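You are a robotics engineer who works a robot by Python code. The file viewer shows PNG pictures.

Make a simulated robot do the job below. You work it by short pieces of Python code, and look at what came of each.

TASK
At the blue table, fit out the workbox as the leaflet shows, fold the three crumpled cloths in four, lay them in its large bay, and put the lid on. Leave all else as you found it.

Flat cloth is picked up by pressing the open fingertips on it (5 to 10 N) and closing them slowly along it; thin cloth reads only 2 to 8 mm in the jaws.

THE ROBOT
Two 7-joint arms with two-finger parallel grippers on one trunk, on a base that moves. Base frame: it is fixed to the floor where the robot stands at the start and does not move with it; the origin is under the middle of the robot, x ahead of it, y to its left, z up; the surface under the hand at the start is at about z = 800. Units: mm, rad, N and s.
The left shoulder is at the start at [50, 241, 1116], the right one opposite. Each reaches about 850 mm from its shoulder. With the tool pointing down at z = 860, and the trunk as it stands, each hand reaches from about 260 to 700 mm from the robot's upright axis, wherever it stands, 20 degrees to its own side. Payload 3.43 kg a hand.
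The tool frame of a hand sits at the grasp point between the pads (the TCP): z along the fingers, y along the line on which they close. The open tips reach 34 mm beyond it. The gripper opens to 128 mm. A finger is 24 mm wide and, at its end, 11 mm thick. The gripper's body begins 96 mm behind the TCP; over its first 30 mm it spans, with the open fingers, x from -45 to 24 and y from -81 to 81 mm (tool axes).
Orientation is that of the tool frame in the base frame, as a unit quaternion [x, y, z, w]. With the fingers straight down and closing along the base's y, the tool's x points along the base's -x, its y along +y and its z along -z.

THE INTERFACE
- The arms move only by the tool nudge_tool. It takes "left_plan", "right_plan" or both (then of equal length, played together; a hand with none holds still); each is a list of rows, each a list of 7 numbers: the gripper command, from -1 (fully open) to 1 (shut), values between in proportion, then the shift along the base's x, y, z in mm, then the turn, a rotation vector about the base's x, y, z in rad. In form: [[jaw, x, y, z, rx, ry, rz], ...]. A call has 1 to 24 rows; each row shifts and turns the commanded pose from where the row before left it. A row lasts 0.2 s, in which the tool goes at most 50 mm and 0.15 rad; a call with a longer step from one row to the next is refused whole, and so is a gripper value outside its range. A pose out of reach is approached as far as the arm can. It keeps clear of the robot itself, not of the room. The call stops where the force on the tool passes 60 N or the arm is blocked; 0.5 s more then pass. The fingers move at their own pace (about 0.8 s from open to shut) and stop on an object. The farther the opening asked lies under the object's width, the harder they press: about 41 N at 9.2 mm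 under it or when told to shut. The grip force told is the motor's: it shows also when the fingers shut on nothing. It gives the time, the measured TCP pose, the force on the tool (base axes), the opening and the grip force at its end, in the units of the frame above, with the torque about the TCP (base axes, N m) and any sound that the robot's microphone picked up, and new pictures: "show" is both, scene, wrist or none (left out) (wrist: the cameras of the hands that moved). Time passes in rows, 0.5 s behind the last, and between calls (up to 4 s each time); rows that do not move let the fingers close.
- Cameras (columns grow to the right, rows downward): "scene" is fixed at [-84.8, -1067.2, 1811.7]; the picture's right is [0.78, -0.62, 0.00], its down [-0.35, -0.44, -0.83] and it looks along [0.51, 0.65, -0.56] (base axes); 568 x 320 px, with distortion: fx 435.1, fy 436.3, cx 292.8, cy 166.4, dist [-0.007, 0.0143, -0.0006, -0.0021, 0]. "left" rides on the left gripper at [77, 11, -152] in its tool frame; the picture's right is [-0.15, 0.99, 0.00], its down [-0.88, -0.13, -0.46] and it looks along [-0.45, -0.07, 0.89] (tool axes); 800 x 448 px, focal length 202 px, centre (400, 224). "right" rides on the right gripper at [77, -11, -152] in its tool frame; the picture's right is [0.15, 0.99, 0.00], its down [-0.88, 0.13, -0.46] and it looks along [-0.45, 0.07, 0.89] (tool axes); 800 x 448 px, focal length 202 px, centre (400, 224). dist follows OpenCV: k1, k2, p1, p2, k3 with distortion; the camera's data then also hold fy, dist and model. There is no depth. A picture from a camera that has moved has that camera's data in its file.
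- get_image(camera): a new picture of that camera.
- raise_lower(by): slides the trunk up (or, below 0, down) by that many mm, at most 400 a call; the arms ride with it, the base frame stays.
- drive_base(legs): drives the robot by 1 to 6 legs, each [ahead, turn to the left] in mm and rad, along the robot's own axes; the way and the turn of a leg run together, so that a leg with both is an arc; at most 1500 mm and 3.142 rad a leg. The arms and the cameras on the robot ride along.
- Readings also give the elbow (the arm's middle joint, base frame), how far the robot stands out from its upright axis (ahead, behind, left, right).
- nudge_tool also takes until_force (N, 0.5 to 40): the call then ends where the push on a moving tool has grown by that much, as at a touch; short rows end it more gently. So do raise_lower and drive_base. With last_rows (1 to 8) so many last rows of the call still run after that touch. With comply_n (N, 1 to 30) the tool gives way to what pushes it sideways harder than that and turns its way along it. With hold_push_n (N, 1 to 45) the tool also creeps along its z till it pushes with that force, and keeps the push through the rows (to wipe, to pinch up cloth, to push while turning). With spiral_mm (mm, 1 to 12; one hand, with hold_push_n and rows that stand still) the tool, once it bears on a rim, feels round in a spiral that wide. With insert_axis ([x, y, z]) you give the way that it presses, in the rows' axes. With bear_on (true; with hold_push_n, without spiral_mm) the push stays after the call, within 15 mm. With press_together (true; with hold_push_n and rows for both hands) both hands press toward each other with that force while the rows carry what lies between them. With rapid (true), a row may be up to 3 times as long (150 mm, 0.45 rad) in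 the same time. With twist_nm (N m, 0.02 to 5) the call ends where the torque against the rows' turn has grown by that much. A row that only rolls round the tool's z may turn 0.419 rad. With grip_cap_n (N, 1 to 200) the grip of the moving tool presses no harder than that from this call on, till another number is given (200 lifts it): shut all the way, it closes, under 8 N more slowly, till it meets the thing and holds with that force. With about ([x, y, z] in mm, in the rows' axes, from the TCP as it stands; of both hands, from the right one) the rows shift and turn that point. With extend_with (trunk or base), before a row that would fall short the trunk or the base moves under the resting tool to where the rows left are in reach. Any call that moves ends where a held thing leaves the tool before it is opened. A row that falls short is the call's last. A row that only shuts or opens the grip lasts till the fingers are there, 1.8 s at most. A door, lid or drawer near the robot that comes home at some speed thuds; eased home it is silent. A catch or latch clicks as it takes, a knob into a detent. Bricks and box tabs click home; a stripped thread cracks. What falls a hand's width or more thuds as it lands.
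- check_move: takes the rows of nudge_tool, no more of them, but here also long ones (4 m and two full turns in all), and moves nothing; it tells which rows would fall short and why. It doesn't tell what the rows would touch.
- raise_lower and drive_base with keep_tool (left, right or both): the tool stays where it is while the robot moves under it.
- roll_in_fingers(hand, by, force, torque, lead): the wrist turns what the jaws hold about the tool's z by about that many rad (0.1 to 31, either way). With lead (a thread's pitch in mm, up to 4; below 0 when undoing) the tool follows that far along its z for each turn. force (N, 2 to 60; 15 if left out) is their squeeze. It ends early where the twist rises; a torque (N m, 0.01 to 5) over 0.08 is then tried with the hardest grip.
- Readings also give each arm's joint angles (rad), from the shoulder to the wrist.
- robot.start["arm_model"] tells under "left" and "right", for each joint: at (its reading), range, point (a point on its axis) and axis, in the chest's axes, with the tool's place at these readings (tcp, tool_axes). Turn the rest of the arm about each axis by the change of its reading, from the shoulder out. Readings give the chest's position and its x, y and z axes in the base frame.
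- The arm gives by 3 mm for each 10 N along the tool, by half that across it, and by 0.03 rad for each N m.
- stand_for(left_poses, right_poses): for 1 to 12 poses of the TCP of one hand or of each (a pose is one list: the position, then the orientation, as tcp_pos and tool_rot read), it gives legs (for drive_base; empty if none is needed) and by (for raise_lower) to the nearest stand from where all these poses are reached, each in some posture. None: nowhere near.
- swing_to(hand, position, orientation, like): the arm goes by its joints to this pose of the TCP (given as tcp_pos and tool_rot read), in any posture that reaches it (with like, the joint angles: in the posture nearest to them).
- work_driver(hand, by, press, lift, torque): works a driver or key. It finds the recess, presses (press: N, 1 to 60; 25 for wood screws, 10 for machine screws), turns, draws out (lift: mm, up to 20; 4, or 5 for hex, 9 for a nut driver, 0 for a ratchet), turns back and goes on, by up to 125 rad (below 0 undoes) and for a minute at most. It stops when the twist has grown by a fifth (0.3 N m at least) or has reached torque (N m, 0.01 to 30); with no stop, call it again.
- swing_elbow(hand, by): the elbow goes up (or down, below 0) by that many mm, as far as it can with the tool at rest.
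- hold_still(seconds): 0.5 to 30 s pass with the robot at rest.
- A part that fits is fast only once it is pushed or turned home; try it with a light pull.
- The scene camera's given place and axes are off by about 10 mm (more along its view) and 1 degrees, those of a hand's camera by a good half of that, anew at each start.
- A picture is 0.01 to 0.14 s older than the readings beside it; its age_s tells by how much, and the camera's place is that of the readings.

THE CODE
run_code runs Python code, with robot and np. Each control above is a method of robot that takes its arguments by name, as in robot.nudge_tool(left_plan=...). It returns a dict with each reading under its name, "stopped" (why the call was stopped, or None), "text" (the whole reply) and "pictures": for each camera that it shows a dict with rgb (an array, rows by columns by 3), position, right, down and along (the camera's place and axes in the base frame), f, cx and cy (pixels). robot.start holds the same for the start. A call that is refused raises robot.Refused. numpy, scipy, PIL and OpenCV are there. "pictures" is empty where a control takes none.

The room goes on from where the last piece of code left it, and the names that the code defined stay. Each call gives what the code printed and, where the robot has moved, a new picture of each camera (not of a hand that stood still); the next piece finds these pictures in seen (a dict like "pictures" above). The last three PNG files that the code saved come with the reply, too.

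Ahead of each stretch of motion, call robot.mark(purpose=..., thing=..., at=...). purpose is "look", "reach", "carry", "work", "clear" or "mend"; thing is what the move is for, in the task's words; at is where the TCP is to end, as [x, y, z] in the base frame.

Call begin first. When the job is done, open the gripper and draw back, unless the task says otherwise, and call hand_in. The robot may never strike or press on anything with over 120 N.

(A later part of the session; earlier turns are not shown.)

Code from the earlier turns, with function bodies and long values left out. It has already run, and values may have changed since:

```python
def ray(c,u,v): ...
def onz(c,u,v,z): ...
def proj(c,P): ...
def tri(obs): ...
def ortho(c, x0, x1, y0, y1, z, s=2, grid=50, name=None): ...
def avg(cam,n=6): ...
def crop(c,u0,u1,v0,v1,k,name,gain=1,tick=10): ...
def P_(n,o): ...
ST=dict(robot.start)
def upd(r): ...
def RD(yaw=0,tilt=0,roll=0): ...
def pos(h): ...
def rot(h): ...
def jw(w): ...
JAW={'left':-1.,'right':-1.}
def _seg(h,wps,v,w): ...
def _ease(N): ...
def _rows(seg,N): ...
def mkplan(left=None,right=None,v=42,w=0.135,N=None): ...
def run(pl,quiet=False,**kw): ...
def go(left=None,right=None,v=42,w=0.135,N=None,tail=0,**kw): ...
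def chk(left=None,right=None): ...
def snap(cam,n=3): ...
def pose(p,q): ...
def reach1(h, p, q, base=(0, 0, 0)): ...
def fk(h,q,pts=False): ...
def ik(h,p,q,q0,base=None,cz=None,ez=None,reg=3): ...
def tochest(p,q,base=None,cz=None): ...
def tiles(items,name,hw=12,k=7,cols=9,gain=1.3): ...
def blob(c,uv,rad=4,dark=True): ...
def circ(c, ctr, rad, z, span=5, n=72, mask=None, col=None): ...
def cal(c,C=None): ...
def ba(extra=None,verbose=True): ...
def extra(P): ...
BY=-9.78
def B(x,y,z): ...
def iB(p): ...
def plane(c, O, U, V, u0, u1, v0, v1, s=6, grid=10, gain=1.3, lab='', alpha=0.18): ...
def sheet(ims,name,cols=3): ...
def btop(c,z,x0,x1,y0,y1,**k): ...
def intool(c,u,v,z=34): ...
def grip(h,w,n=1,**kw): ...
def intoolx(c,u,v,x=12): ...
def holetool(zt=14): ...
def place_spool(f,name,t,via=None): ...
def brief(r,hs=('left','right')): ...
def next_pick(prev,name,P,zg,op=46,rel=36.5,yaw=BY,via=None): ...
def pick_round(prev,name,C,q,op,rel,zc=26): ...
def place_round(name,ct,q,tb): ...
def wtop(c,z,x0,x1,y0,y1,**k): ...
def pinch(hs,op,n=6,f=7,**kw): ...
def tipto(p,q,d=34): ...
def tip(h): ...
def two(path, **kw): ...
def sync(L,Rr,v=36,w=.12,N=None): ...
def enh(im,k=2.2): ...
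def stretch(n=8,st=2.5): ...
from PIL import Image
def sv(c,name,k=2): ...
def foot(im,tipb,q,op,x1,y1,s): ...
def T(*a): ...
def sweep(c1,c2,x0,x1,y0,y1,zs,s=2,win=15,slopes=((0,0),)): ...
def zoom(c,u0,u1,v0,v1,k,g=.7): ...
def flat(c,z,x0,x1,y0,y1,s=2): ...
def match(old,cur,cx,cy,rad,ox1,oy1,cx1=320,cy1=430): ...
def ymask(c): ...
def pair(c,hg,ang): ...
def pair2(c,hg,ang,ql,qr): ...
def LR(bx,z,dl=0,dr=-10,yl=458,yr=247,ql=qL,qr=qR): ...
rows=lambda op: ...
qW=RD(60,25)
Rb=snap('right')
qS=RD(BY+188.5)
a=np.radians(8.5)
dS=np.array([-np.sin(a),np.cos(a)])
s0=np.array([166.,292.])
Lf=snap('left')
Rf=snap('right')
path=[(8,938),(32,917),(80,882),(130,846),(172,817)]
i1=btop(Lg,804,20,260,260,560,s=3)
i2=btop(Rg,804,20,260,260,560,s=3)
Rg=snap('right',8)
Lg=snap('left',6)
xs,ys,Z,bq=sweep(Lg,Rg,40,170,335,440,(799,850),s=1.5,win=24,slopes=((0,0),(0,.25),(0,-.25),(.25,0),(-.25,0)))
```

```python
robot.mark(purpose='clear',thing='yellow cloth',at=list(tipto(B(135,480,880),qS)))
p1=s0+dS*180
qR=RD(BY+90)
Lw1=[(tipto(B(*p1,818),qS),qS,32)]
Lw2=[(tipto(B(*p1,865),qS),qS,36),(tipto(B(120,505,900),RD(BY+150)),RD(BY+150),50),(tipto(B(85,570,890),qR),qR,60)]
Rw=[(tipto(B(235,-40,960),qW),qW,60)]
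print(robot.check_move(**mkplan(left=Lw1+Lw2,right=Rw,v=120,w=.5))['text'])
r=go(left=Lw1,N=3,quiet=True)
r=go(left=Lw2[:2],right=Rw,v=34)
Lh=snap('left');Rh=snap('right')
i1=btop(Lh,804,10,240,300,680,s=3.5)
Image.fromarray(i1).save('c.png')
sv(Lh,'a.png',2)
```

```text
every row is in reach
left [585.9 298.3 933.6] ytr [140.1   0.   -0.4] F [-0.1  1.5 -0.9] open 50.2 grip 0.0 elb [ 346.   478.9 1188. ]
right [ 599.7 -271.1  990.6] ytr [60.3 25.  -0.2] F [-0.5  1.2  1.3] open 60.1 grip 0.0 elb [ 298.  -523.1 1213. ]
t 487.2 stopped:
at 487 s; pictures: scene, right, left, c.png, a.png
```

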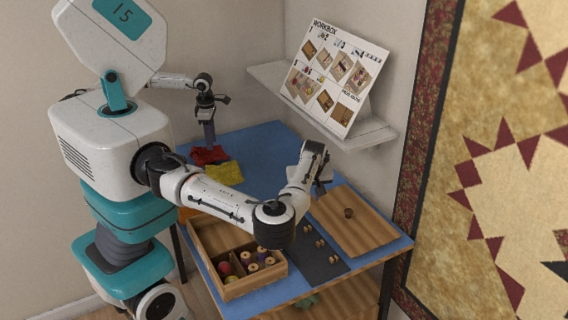

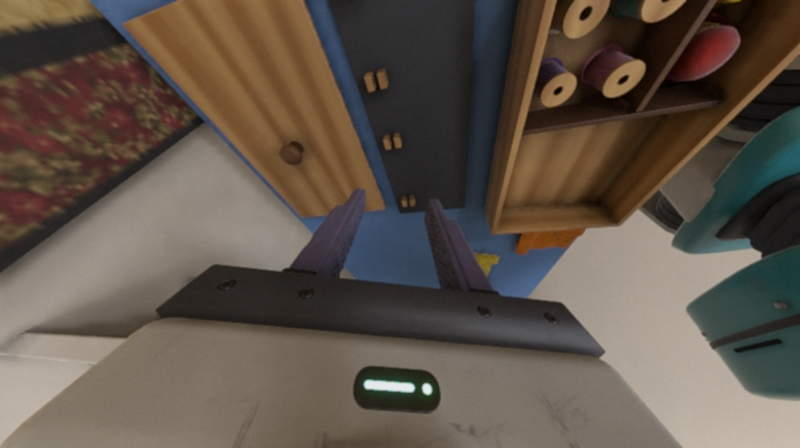

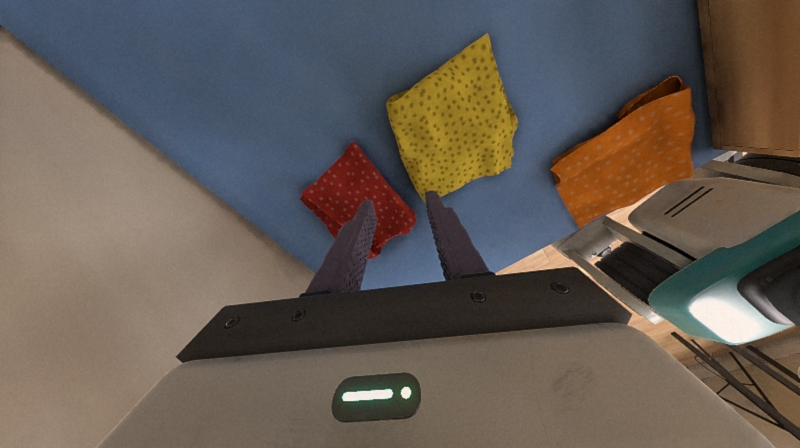

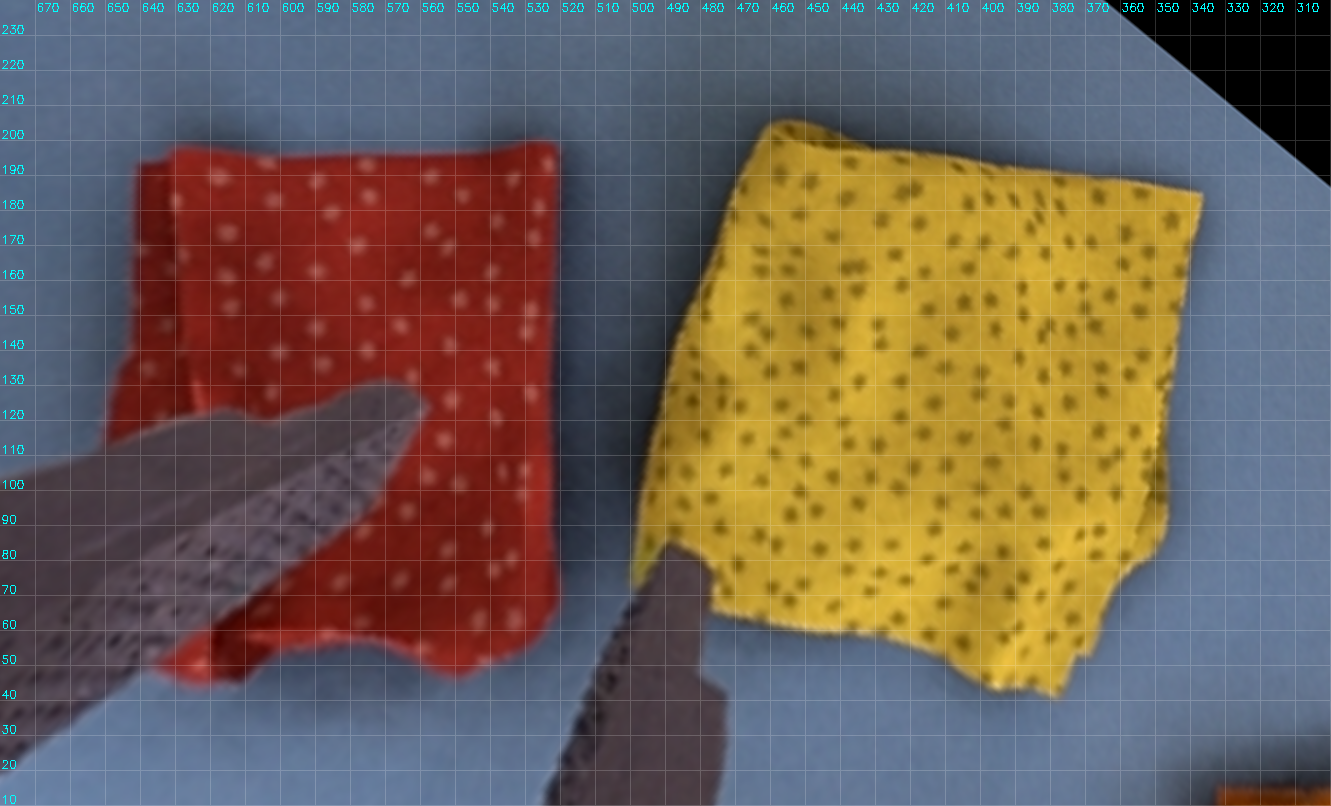

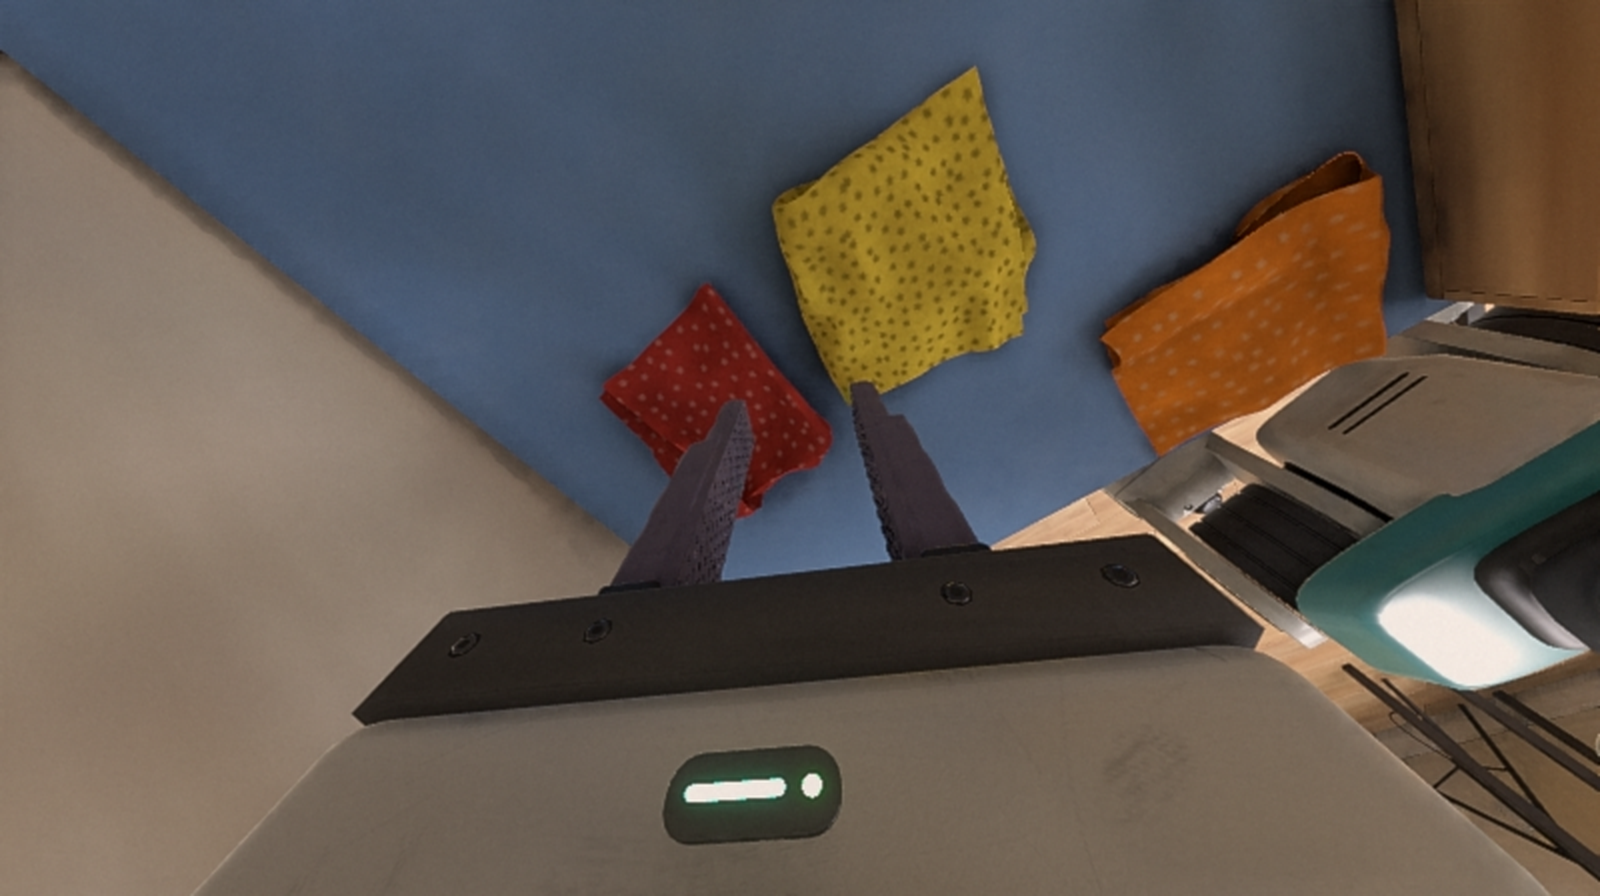

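```python
robot.mark(purpose='reach',thing='red cloth, folded edge',at=list(tipto(B(66,575,805),qR)))
r=go(left=[(tipto(B(70,572,868),qR),qR,56)],v=34)
Li=snap('left',5)
i1=btop(Li,806,10,220,490,680,s=4.5);i2=btop(Lh,806,10,220,490,680,s=4.5)
sheet([i1,i2],'c.png',2)
crop(Li,230,520,60,300,5,'a.png',1.6,0)
```

```text
left [548.5 372.1 901.6] ytr [80.1 -0.1  0.1] F [ 0.7  1.1 -2.1] open 56.1 grip 0.1 elb [ 290.  519. 1181.]
t 489.5 stopped:
at 490 s; pictures: scene, left, c.png, a.png
```

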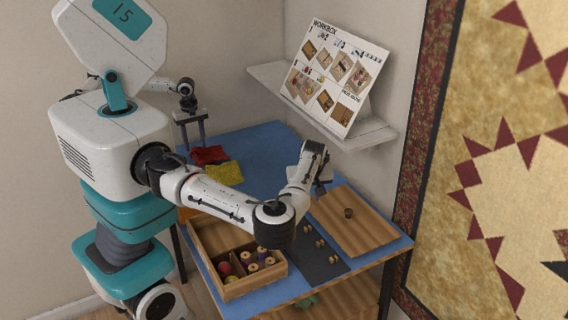

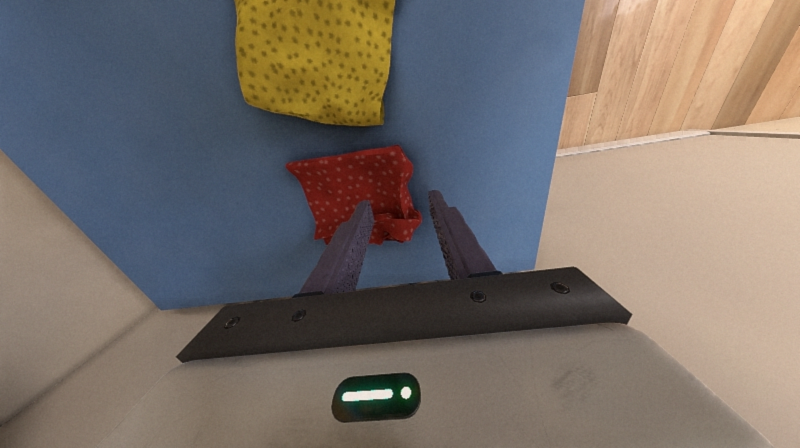

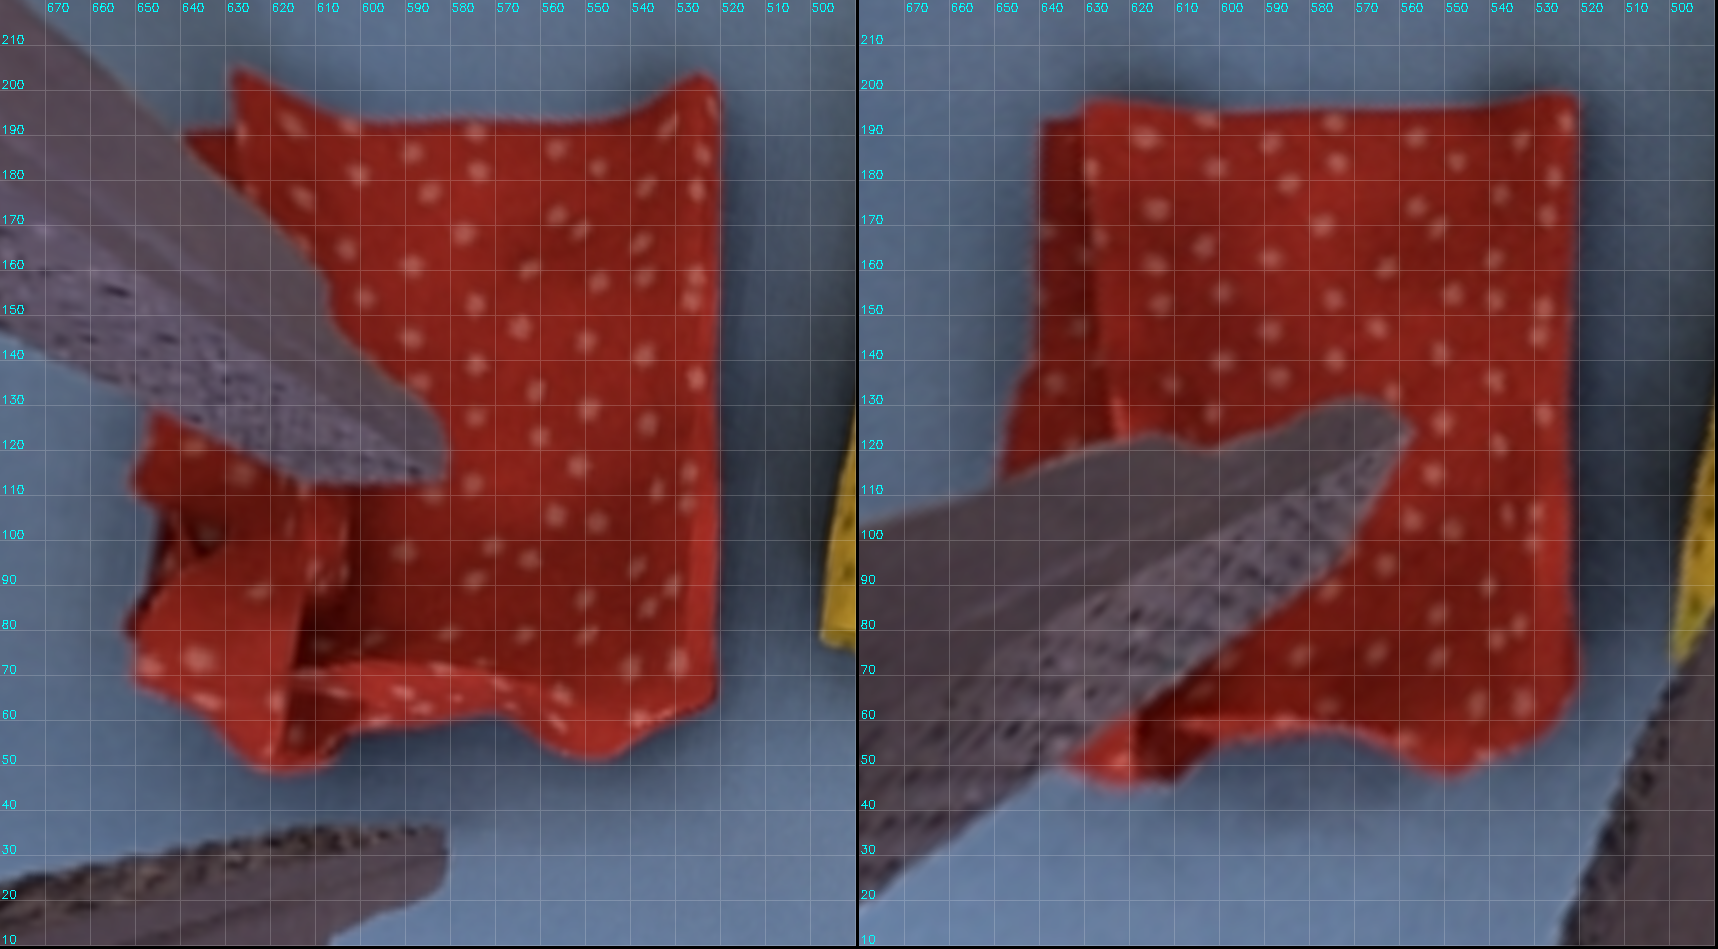

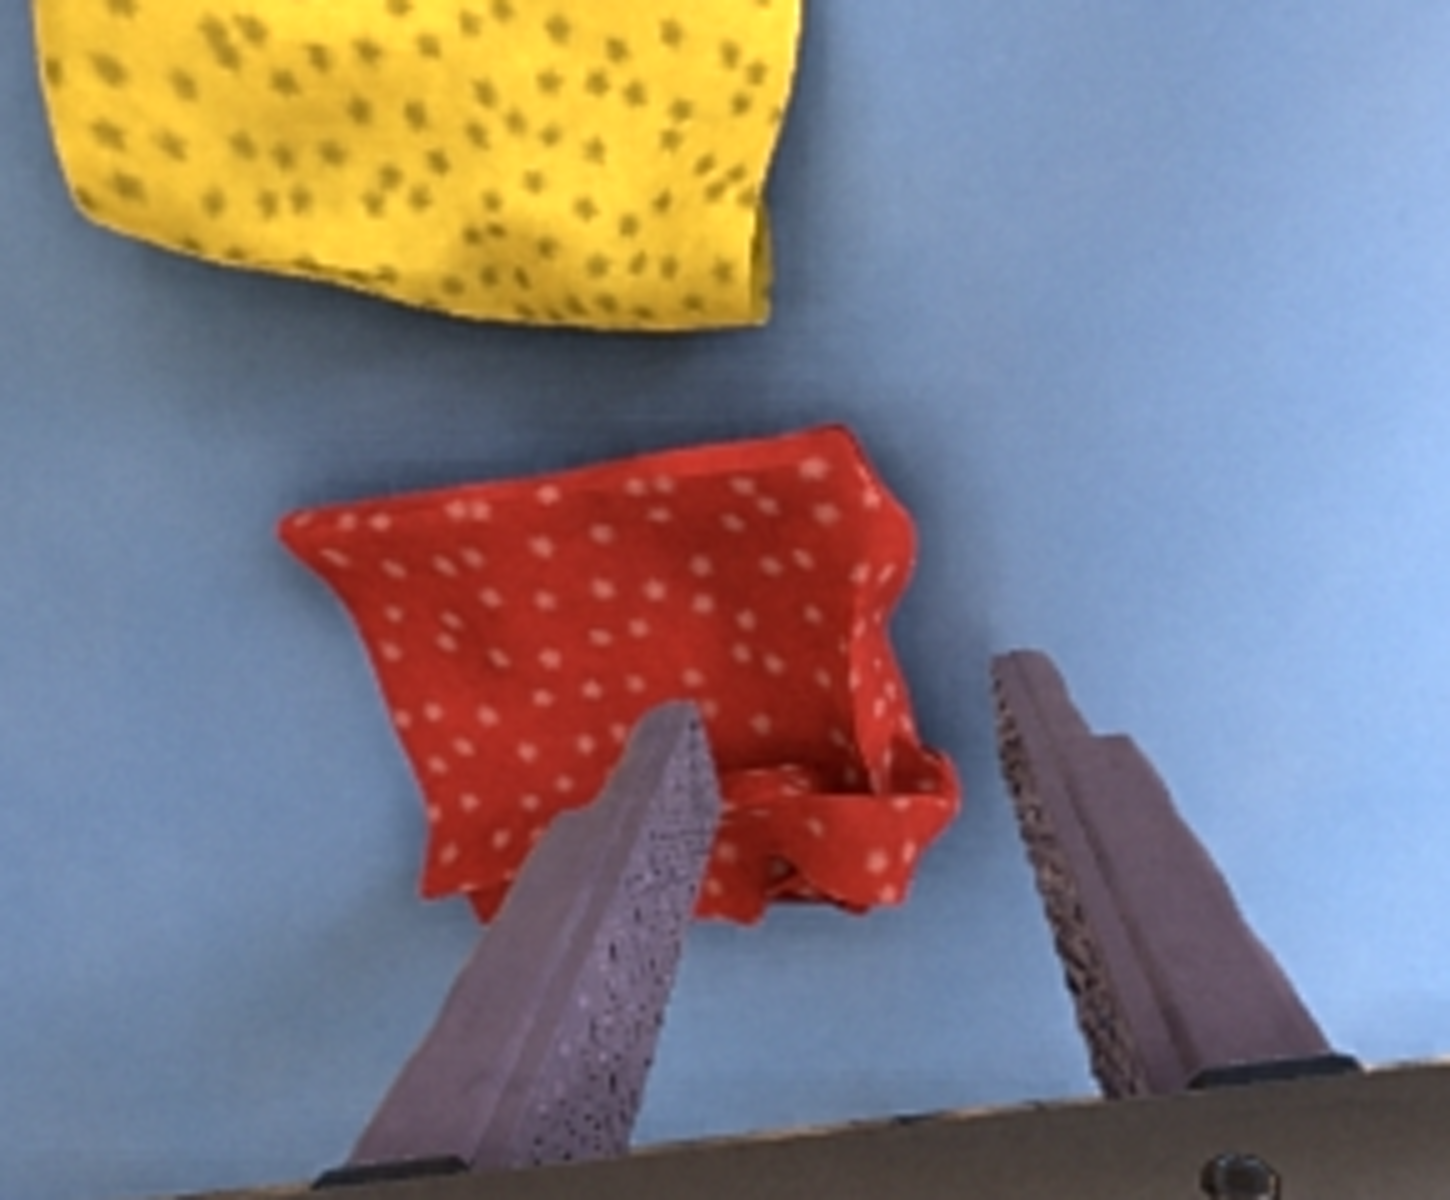

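```python
r=go(left=[(tipto(B(66.5,579,835),qR),qR,42),(tipto(B(66.5,579,806),qR),qR,40)],v=22,quiet=True)
r=pinch(['left'],40,n=6,f=7)
print(iB(tip('left')))
Lj=snap('left',3)
crop(Lj,220,520,60,300,5,'a.png',1.6,0)
```

```text
left [546.2 379.3 836.5] ytr [80.3  0.1 -0.2] F [-2.1  1.6  6.8] open 4.0 grip 41.0 elb [ 290.  516. 1151.]
t 494.7 stopped:  
[ 67.1 578.8 802.5]
at 495 s; pictures: scene, left, a.png
```

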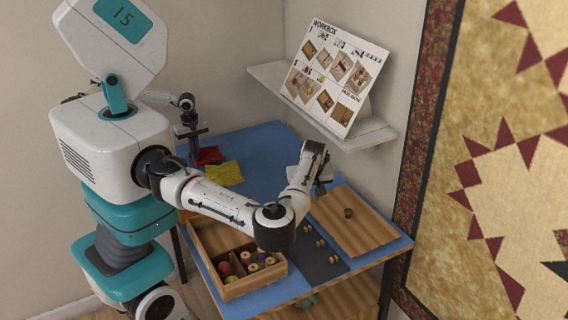

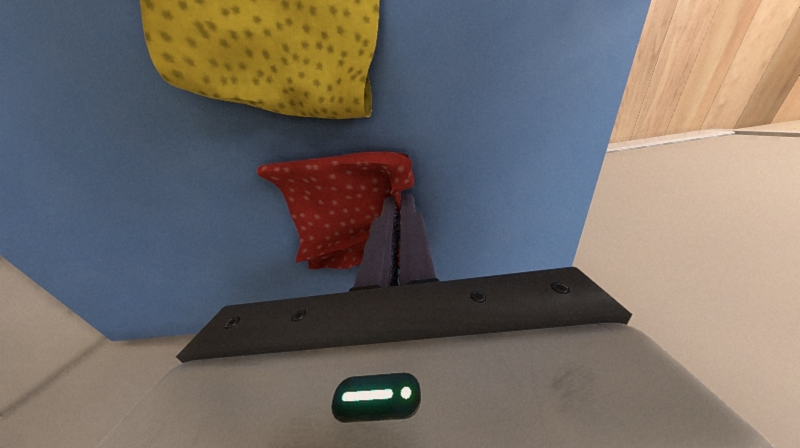

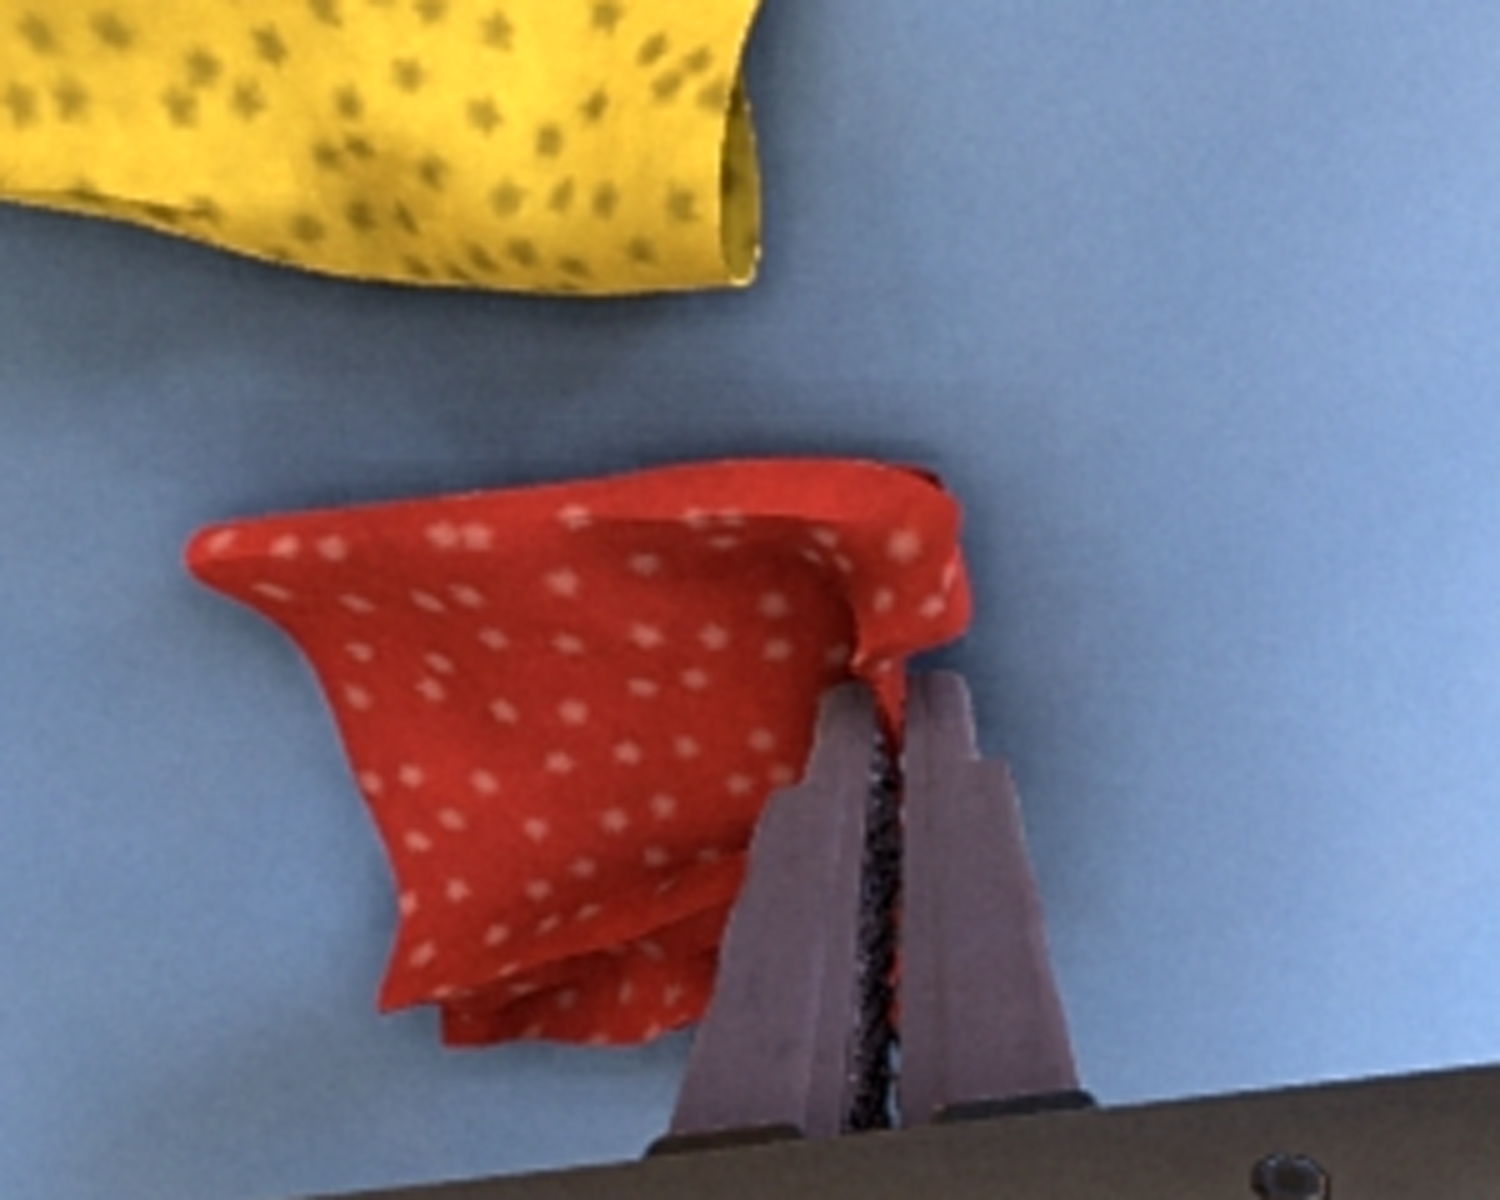

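```python
W=lambda bx,by,z,q,*o:(tipto(B(bx,by,z),q),q,*o)
carry=[W(72,579,835,qR),W(105,579,905,qR),W(125,560,965,qR),W(110,440,1000,qR),W(75,200,1008,qR),W(70,62,1005,qR)]
lay=[W(70,62,950,qR),W(60,62,930,qR),W(35,62,908,qR),W(-8,62,875,qR),W(-45,62,845,qR),W(-66,62,824,qR)]
chk(left=carry+lay)
```

```text
left hand would fall short: row 7, 8, 9, 10 (row 7: the arm would meet the robot's body; short by 12.0 mm and 0.0 rad; no clear posture reaches the last pose from here; it does with the base -100.0 mm ahead and 0.0 to the left; it does with the tool turned by [-0.157, 0.209, 0.0] rad about the base axes; with extend_with the robot looks for a place from which the rows are in reach)
at 495 s; pictures: scene
```

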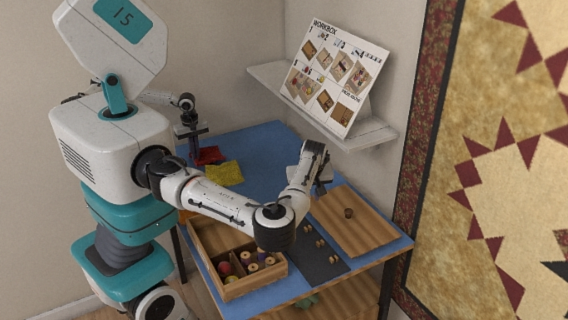

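```python
print(ST.keys())
print({k:ST[k] for k in ST if 'chest' in k or 'base' in k or 'robot' in k or 'trunk' in k or 'stand' in k})
HD=np.array([np.cos(np.radians(8)),np.sin(np.radians(8)),0])
def rows_for(h,wps,sh=0):
    p=pos(h);q=rot(h);out=[]
    for w in wps:
        p2=np.array(w[0])+HD*sh;q2=w[1]
        out.append([JAW[h] if len(w)<3 else jw(w[2]),*(p2-p),*(q2*q.inv()).as_rotvec()]);p,q=p2,q2
    return [[float(x) for x in r] for r in out]
def test(L=None,Rr=None,sh=0,shr=None):
    kw={}
    if L: kw['left_plan']=rows_for('left',L,sh)
    if Rr: kw['right_plan']=rows_for('right',Rr,sh if shr is None else shr)
    if L and Rr:
        n=max(len(L),len(Rr))
        for k in kw: kw[k]+=[[kw[k][-1][0],0,0,0,0,0,0]]*(n-len(kw[k]))
    return robot.check_move(**kw)['text']
for sh in (0,50,80,110):
    print(sh,test(carry+lay,[W(260,-160,960,qW)],sh)[:330])
```

```text
dict_keys(['stopped', 'text', 'time', 'left_tcp_pos', 'left_tool_rot', 'left_force', 'left_wrist_torque', 'left_opening', 'left_gripper_force', 'left_joint angles', 'left_elbow', 'right_tcp_pos', 'right_tool_rot', 'right_force', 'right_wrist_torque', 'right_opening', 'right_gripper_force', 'right_joint angles', 'right_elbow', 'trunk travel left (down, up)', 'robot x, y, heading', 'stands out', 'chest position', 'chest axes', 'pictures', 'arm_model', "left joints allow a turn about the tool's z of", "right joints allow a turn about the tool's z of", 'left_mean force', 'right_mean force', 'stopped in row 16 (right hand)', 'stopped in row 10 (right hand)', 'stopped in row 9 (right hand)', 'stopped in row 3 (left hand)', 'stopped in row 4 (left hand)', 'stopped in row 5 (right hand)', 'stopped in row 5 (left hand)'])
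{'trunk travel left (down, up)': [-378.0, 23.0], 'robot x, y, heading': [122.4, 4.1, 0.14], 'stands out': [540.0, 280.0, 540.0, 610.0], 'chest position': [121.2, 4.9, 1205.9], 'chest axes': [[0.9899, 0.1415, 0.0007], [-0.1415, 0.9899, 0.0004], [-0.0007, -0.0005, 1.0]]}
0 left hand would fall short: row 6, 7, 8, 9, 10, 11, 12 (row 6: the arm would meet the robot's body; short by 12.0 mm and 0.0 rad; no clear posture reaches the last pose from here; it does with the base -100.0 mm ahead and 0.0 to the left; it does with the tool turned by [-0.157, 0.209, 0.0] rad about the base axes; with extend_w
50 left hand would fall short: row 6, 7, 8 (row 6: the arm would meet the robot's body; short by 14.0 mm and 0.0 rad; another posture of the arm reaches the last pose; with extend_with the robot looks for a place from which the rows are in reach)
80 left hand would fall short: row 6, 7, 8 (row 6: the arm would meet the robot's body; short by 20.0 mm and 0.0 rad; another posture of the arm reaches the last pose; with extend_with the robot looks for a place from which the rows are in reach)
110 left hand would fall short: row 6, 7, 8, 9 (row 6: the arm would meet the robot's body; short by 32.0 mm and 0.0 rad; another posture of the arm reaches the last pose; with extend_with the robot looks for a place from which the rows are in reach)
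at 495 s; pictures: scene
```

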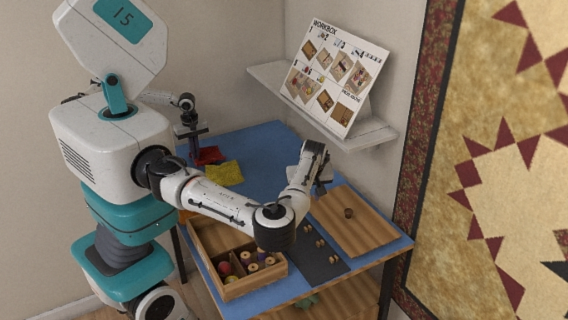

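```python
Rh=snap('right',8)
a=crop(Rb,170,235,65,120,12,None,1.5,5);b=crop(Rh,260,325,125,180,12,None,1.5,5)
sheet([a,b],'a.png',2)
i1=btop(Rb,813,280,540,-240,150,s=2.3,gain=1.2);i2=btop(Rh,813,280,540,-240,150,s=2.3,gain=1.2)
sheet([i1,i2],'c.png',2)
```

```text
at 495 s; pictures: a.png, c.png
```

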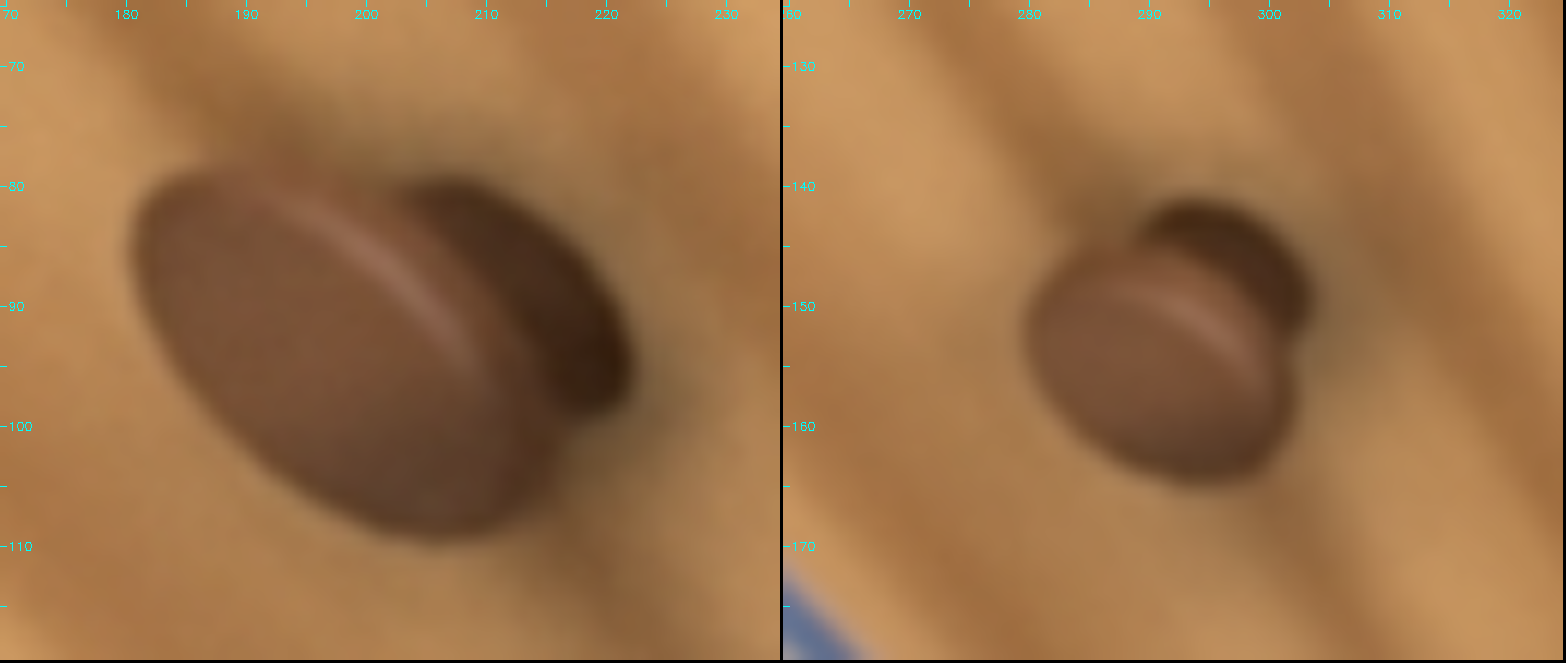

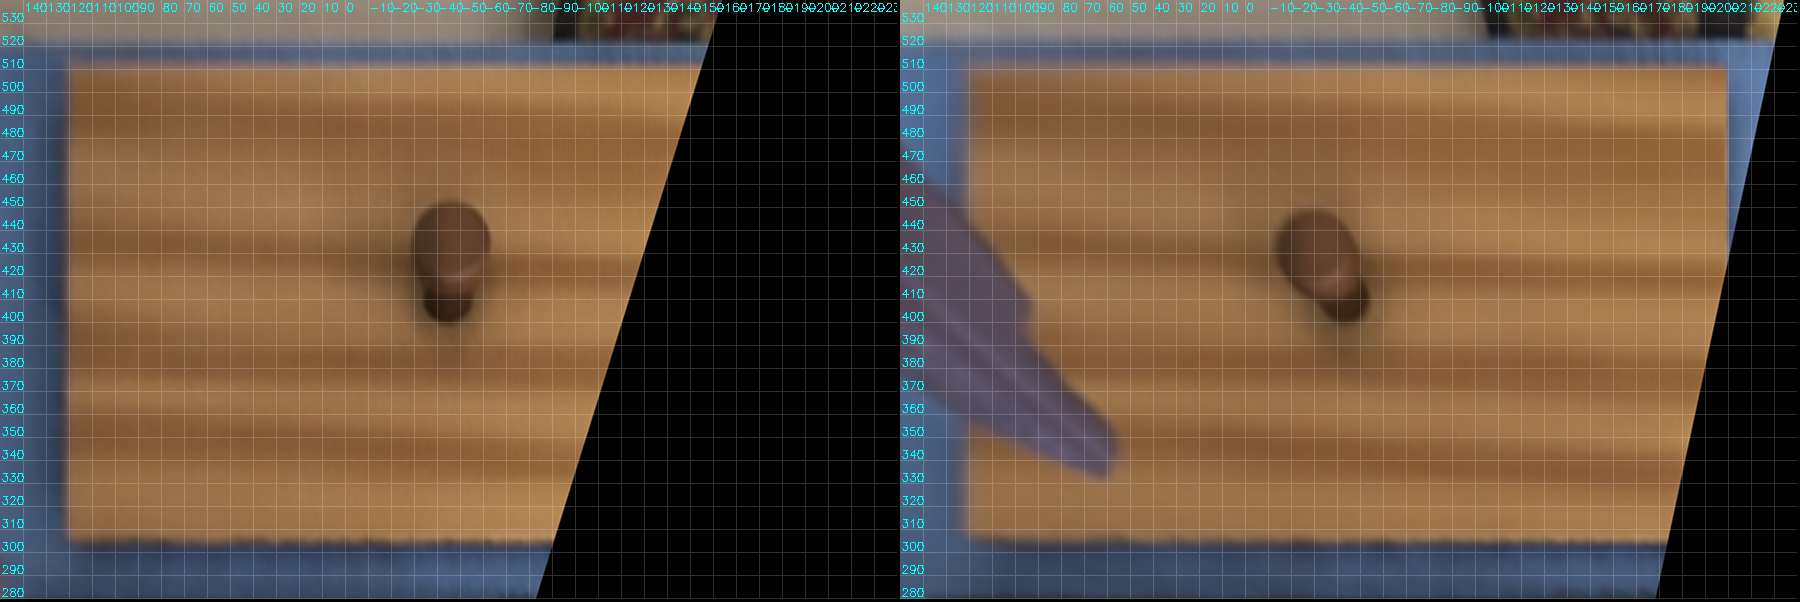

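```python
P,res=T((Rb,198,94),(Rh,290.5,155.5));print(iB(P),res)
for yaw,tl in((BY,25),(BY,20),(BY+25,25),(BY+45,27)):
    q=RD(yaw,tl)
    wp=[(B(300,-100,950),q),(B(380,-44,870),q),(B(409,-44,840),q),(B(400,-44,870),q),(B(200,-20,930),q),(B(0,0,925),q),(B(0,0,895),q)]
    for sh in(40,70,100):
        print(round(yaw),tl,sh,test(None,wp,sh)[:230])
```

```text
[408.7 -45.2 838.2] [array([-0.2,  0.1]), array([ 0.1, -0.1])]
-10 25 40 right hand would fall short: row 6, 7 (row 6: joint 4 at its end (1 is at the shoulder); short by 98.0 mm and 0.0 rad; the last pose is in reach with the trunk moved by -300.0 mm; with extend_with the robot looks for a place from 
-10 25 70 right hand would fall short: row 6, 7 (row 6: joint 4 at its end (1 is at the shoulder); short by 64.0 mm and 0.0 rad; the last pose is in reach with the trunk moved by -300.0 mm; with extend_with the robot looks for a place from 
-10 25 100 right hand would fall short: row 6, 7 (row 6: joint 4 at its end (1 is at the shoulder); short by 28.0 mm and 0.0 rad; the last pose is in reach with the trunk moved by -250.0 mm; with extend_with the robot looks for a place from 
-10 20 40 right hand would fall short: row 6, 7 (row 6: joint 4 at its end (1 is at the shoulder); short by 80.0 mm and 0.0 rad; the last pose is in reach with the trunk moved by -300.0 mm; with extend_with the robot looks for a place from 
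-10 20 70 right hand would fall short: row 6, 7 (row 6: joint 4 at its end (1 is at the shoulder); short by 46.0 mm and 0.0 rad; the last pose is in reach with the trunk moved by -250.0 mm; with extend_with the robot looks for a place from 
-10 20 100 right hand would fall short: row 6 (row 6: joint 4 at its end (1 is at the shoulder); short by 11.0 mm and 0.0 rad; another posture of the arm reaches the last pose; with extend_with the robot looks for a place from which the rows
15 25 40 right hand would fall short: row 6, 7 (row 6: joint 4 at its end (1 is at the shoulder); short by 101.0 mm and 0.0 rad; the last pose is in reach with the trunk moved by -300.0 mm; with extend_with the robot looks for a place from
15 25 70 right hand would fall short: row 6, 7 (row 6: joint 4 at its end (1 is at the shoulder); short by 70.0 mm and 0.0 rad; the last pose is in reach with the trunk moved by -300.0 mm; with extend_with the robot looks for a place from 
15 25 100 right hand would fall short: row 6, 7 (row 6: joint 4 at its end (1 is at the shoulder); short by 37.0 mm and 0.0 rad; the last pose is in reach with the trunk moved by -250.0 mm; with extend_with the robot looks for a place from 
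35 27 40 right hand would fall short: row 6, 7 (row 6: joint 4 at its end (1 is at the shoulder); short by 89.0 mm and 0.0 rad; the last pose is in reach with the trunk moved by -300.0 mm; with extend_with the robot looks for a place from 
35 27 70 right hand would fall short: row 6, 7 (row 6: joint 4 at its end (1 is at the shoulder); short by 59.0 mm and 0.0 rad; the last pose is in reach with the trunk moved by -300.0 mm; with extend_with the robot looks for a place from 
35 27 100 right hand would fall short: row 3, 6, 7 (row 3: the arm is stretched; short by 4.0 mm and 0.0 rad; the last pose is in reach with the trunk moved by -250.0 mm; with extend_with the robot looks for a place from which the rows are
at 495 s; pictures: scene
```

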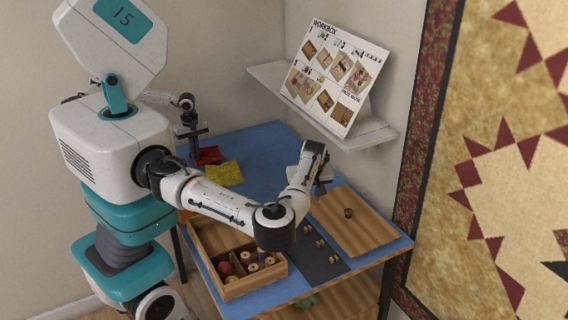

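```python
robot.mark(purpose='carry',thing='red cloth, to the large bay',at=list(tipto(B(-66,62,824),qR)))
Lw=[W(72,579,835,qR),W(105,579,905,qR),W(135,560,968,qR),W(160,450,1003,qR)]
Rw=[W(290,-200,965,qW)]
print(test(Lw,Rw))
r=go(left=Lw,right=Rw,v=30)
Lk=snap('left',3);Rk=snap('right',3)
crop(Lk,280,520,100,300,5,'a.png',1.6,0)
```

```text
every row is in reach
left [ 615.4  237.4 1032.7] ytr [80.3  0.2  0.4] F [ 0.7  2.  -1.1] open 3.3 grip 41.4 elb [ 391.  430. 1226.]
right [ 626.7 -437.9  996.2] ytr [60.3 25.  -0.2] F [-0.1  1.   0.2] open 60.1 grip 0.2 elb [ 276. -529. 1207.]
t 497.6 stopped:
at 498 s; pictures: scene, right, left, a.png
```

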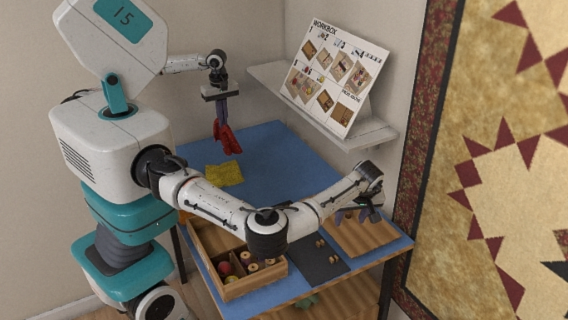

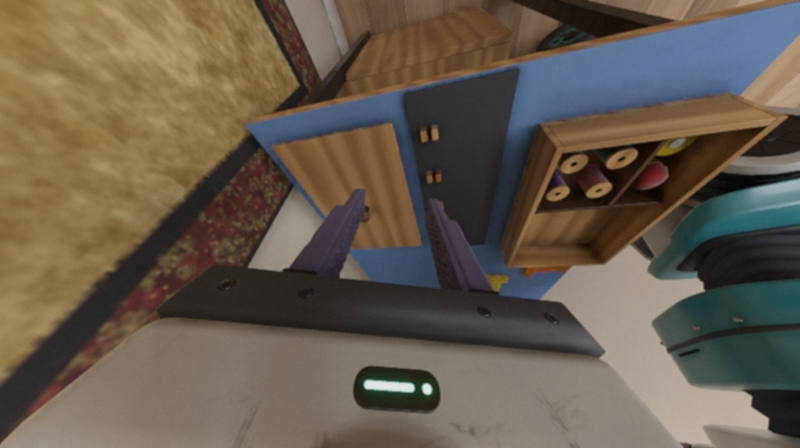

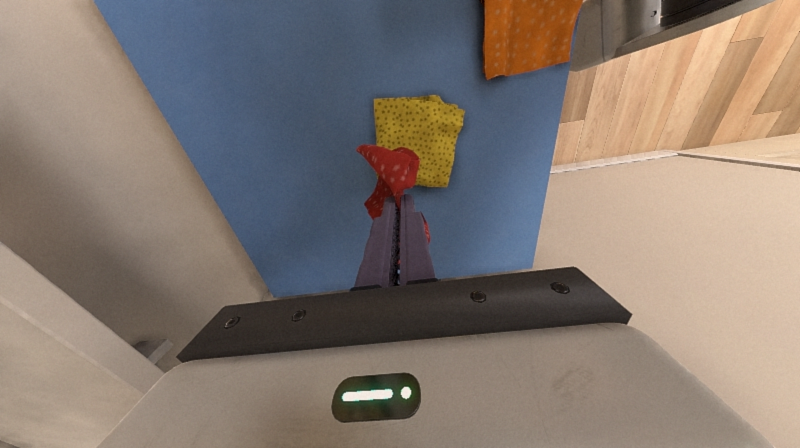

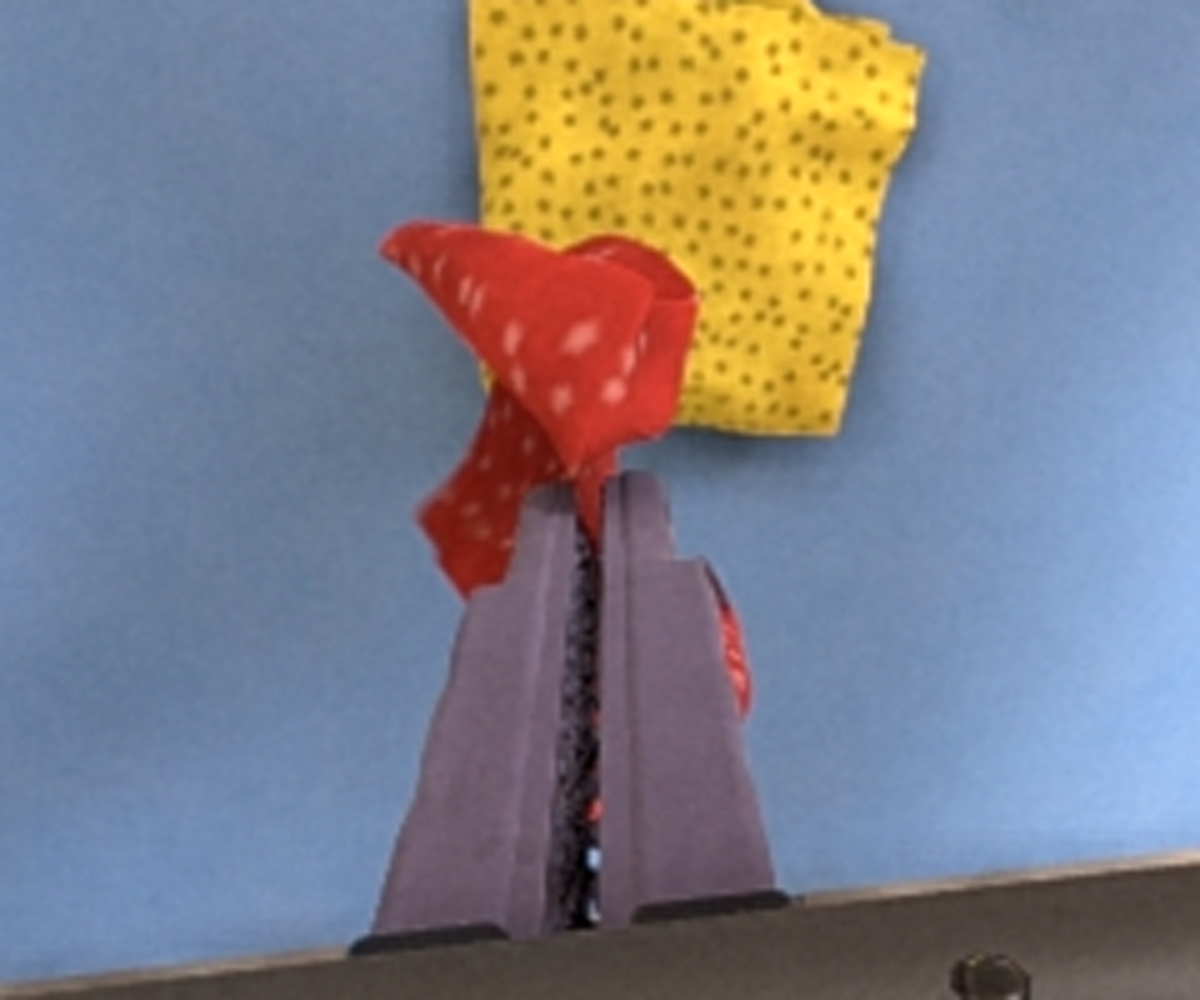

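```python
t0=iB(tip('left'));print(t0)
for uv in((356,149),(364,202),(373,218),(402,148),(419,160),(429,236)):
    print(uv,[ (iB(onz(cal(Lk),*uv,z))-t0).round() for z in(885,905,930,970)])
Sk=snap('scene',8);crop(Sk,195,265,105,175,12,'a.png',1.4,5)
qY=RD(BY+180)
for sh in(60,80):
    print(sh,'red',test([W(70,200,1008,qR),W(55,62,1005,qR)]+lay,None,sh)[:250])
    print(sh,'yel',test([W(130,480,900,RD(BY+167)),W(130,480,805,RD(BY+167)),W(130,400,1000,RD(BY+167)),W(0,0,1005,qY),W(0,0,950,qY),W(0,130,830,qY)],None,sh)[:250])
    print(sh,'ora',test([W(50,300,950,RD(BY+130)),W(-44,205,900,qY),W(-44,205,805,qY),W(-44,260,1000,qY),W(0,130,1005,qY),W(0,130,950,qY),W(0,0,835,qY)],None,sh)[:250])
```

```text
[159.  450.8 998.7]
(356, 149) [array([  55.,  -50., -114.]), array([ 51., -51., -94.]), array([ 45., -54., -69.]), array([ 36., -57., -29.])]
(364, 202) [array([  62.,   29., -114.]), array([ 57.,  22., -94.]), array([ 51.,  14., -69.]), array([ 41.,  -0., -29.])]
(373, 218) [array([  54.,   59., -114.]), array([ 50.,  50., -94.]), array([ 44.,  39., -69.]), array([ 35.,  21., -29.])]
(402, 148) [array([  -9.,  -41., -114.]), array([ -9., -43., -94.]), array([ -9., -46., -69.]), array([-10., -51., -29.])]
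(419, 160) [array([ -31.,  -21., -114.]), array([-29., -25., -94.]), array([-28., -29., -69.]), array([-26., -37., -29.])]
(429, 236) [array([ -34.,  107., -114.]), array([-32.,  95., -94.]), array([-30.,  80., -69.]), array([-28.,  55., -29.])]
60 red left hand would fall short: row 2, 3, 4 (row 2: the arm would meet the robot's body; short by 9.0 mm and 0.0 rad; another posture of the arm reaches the last pose; with extend_with the robot looks for a place from which the rows are in reach)
60 yel left hand would fall short: row 4, 5, 6 (row 4: the arm would meet the robot's body; short by 61.0 mm and 0.017 rad; another posture of the arm reaches the last pose; with extend_with the robot looks for a place from which the rows are in reach)
60 ora left hand would fall short: row 7 (row 7: the arm would meet the robot's body; short by 71.0 mm and 0.0 rad; no clear posture reaches the last pose from here; it does with the tool turned by [-0.262, 0.052, 0.0] rad about the base axes; with extend_w
80 red left hand would fall short: row 2, 3, 4 (row 2: the arm would meet the robot's body; short by 12.0 mm and 0.0 rad; another posture of the arm reaches the last pose; with extend_with the robot looks for a place from which the rows are in reach)
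80 yel left hand would fall short: row 4, 5, 6 (row 4: the arm would meet the robot's body; short by 61.0 mm and 0.017 rad; another posture of the arm reaches the last pose; with extend_with the robot looks for a place from which the rows are in reach)
80 ora left hand would fall short: row 7 (row 7: the arm would meet the robot's body; short by 69.0 mm and 0.0 rad; no clear posture reaches the last pose from here; it does with the tool turned by [-0.262, 0.052, 0.0] rad about the base axes; with extend_w
at 498 s; pictures: scene, a.png
```

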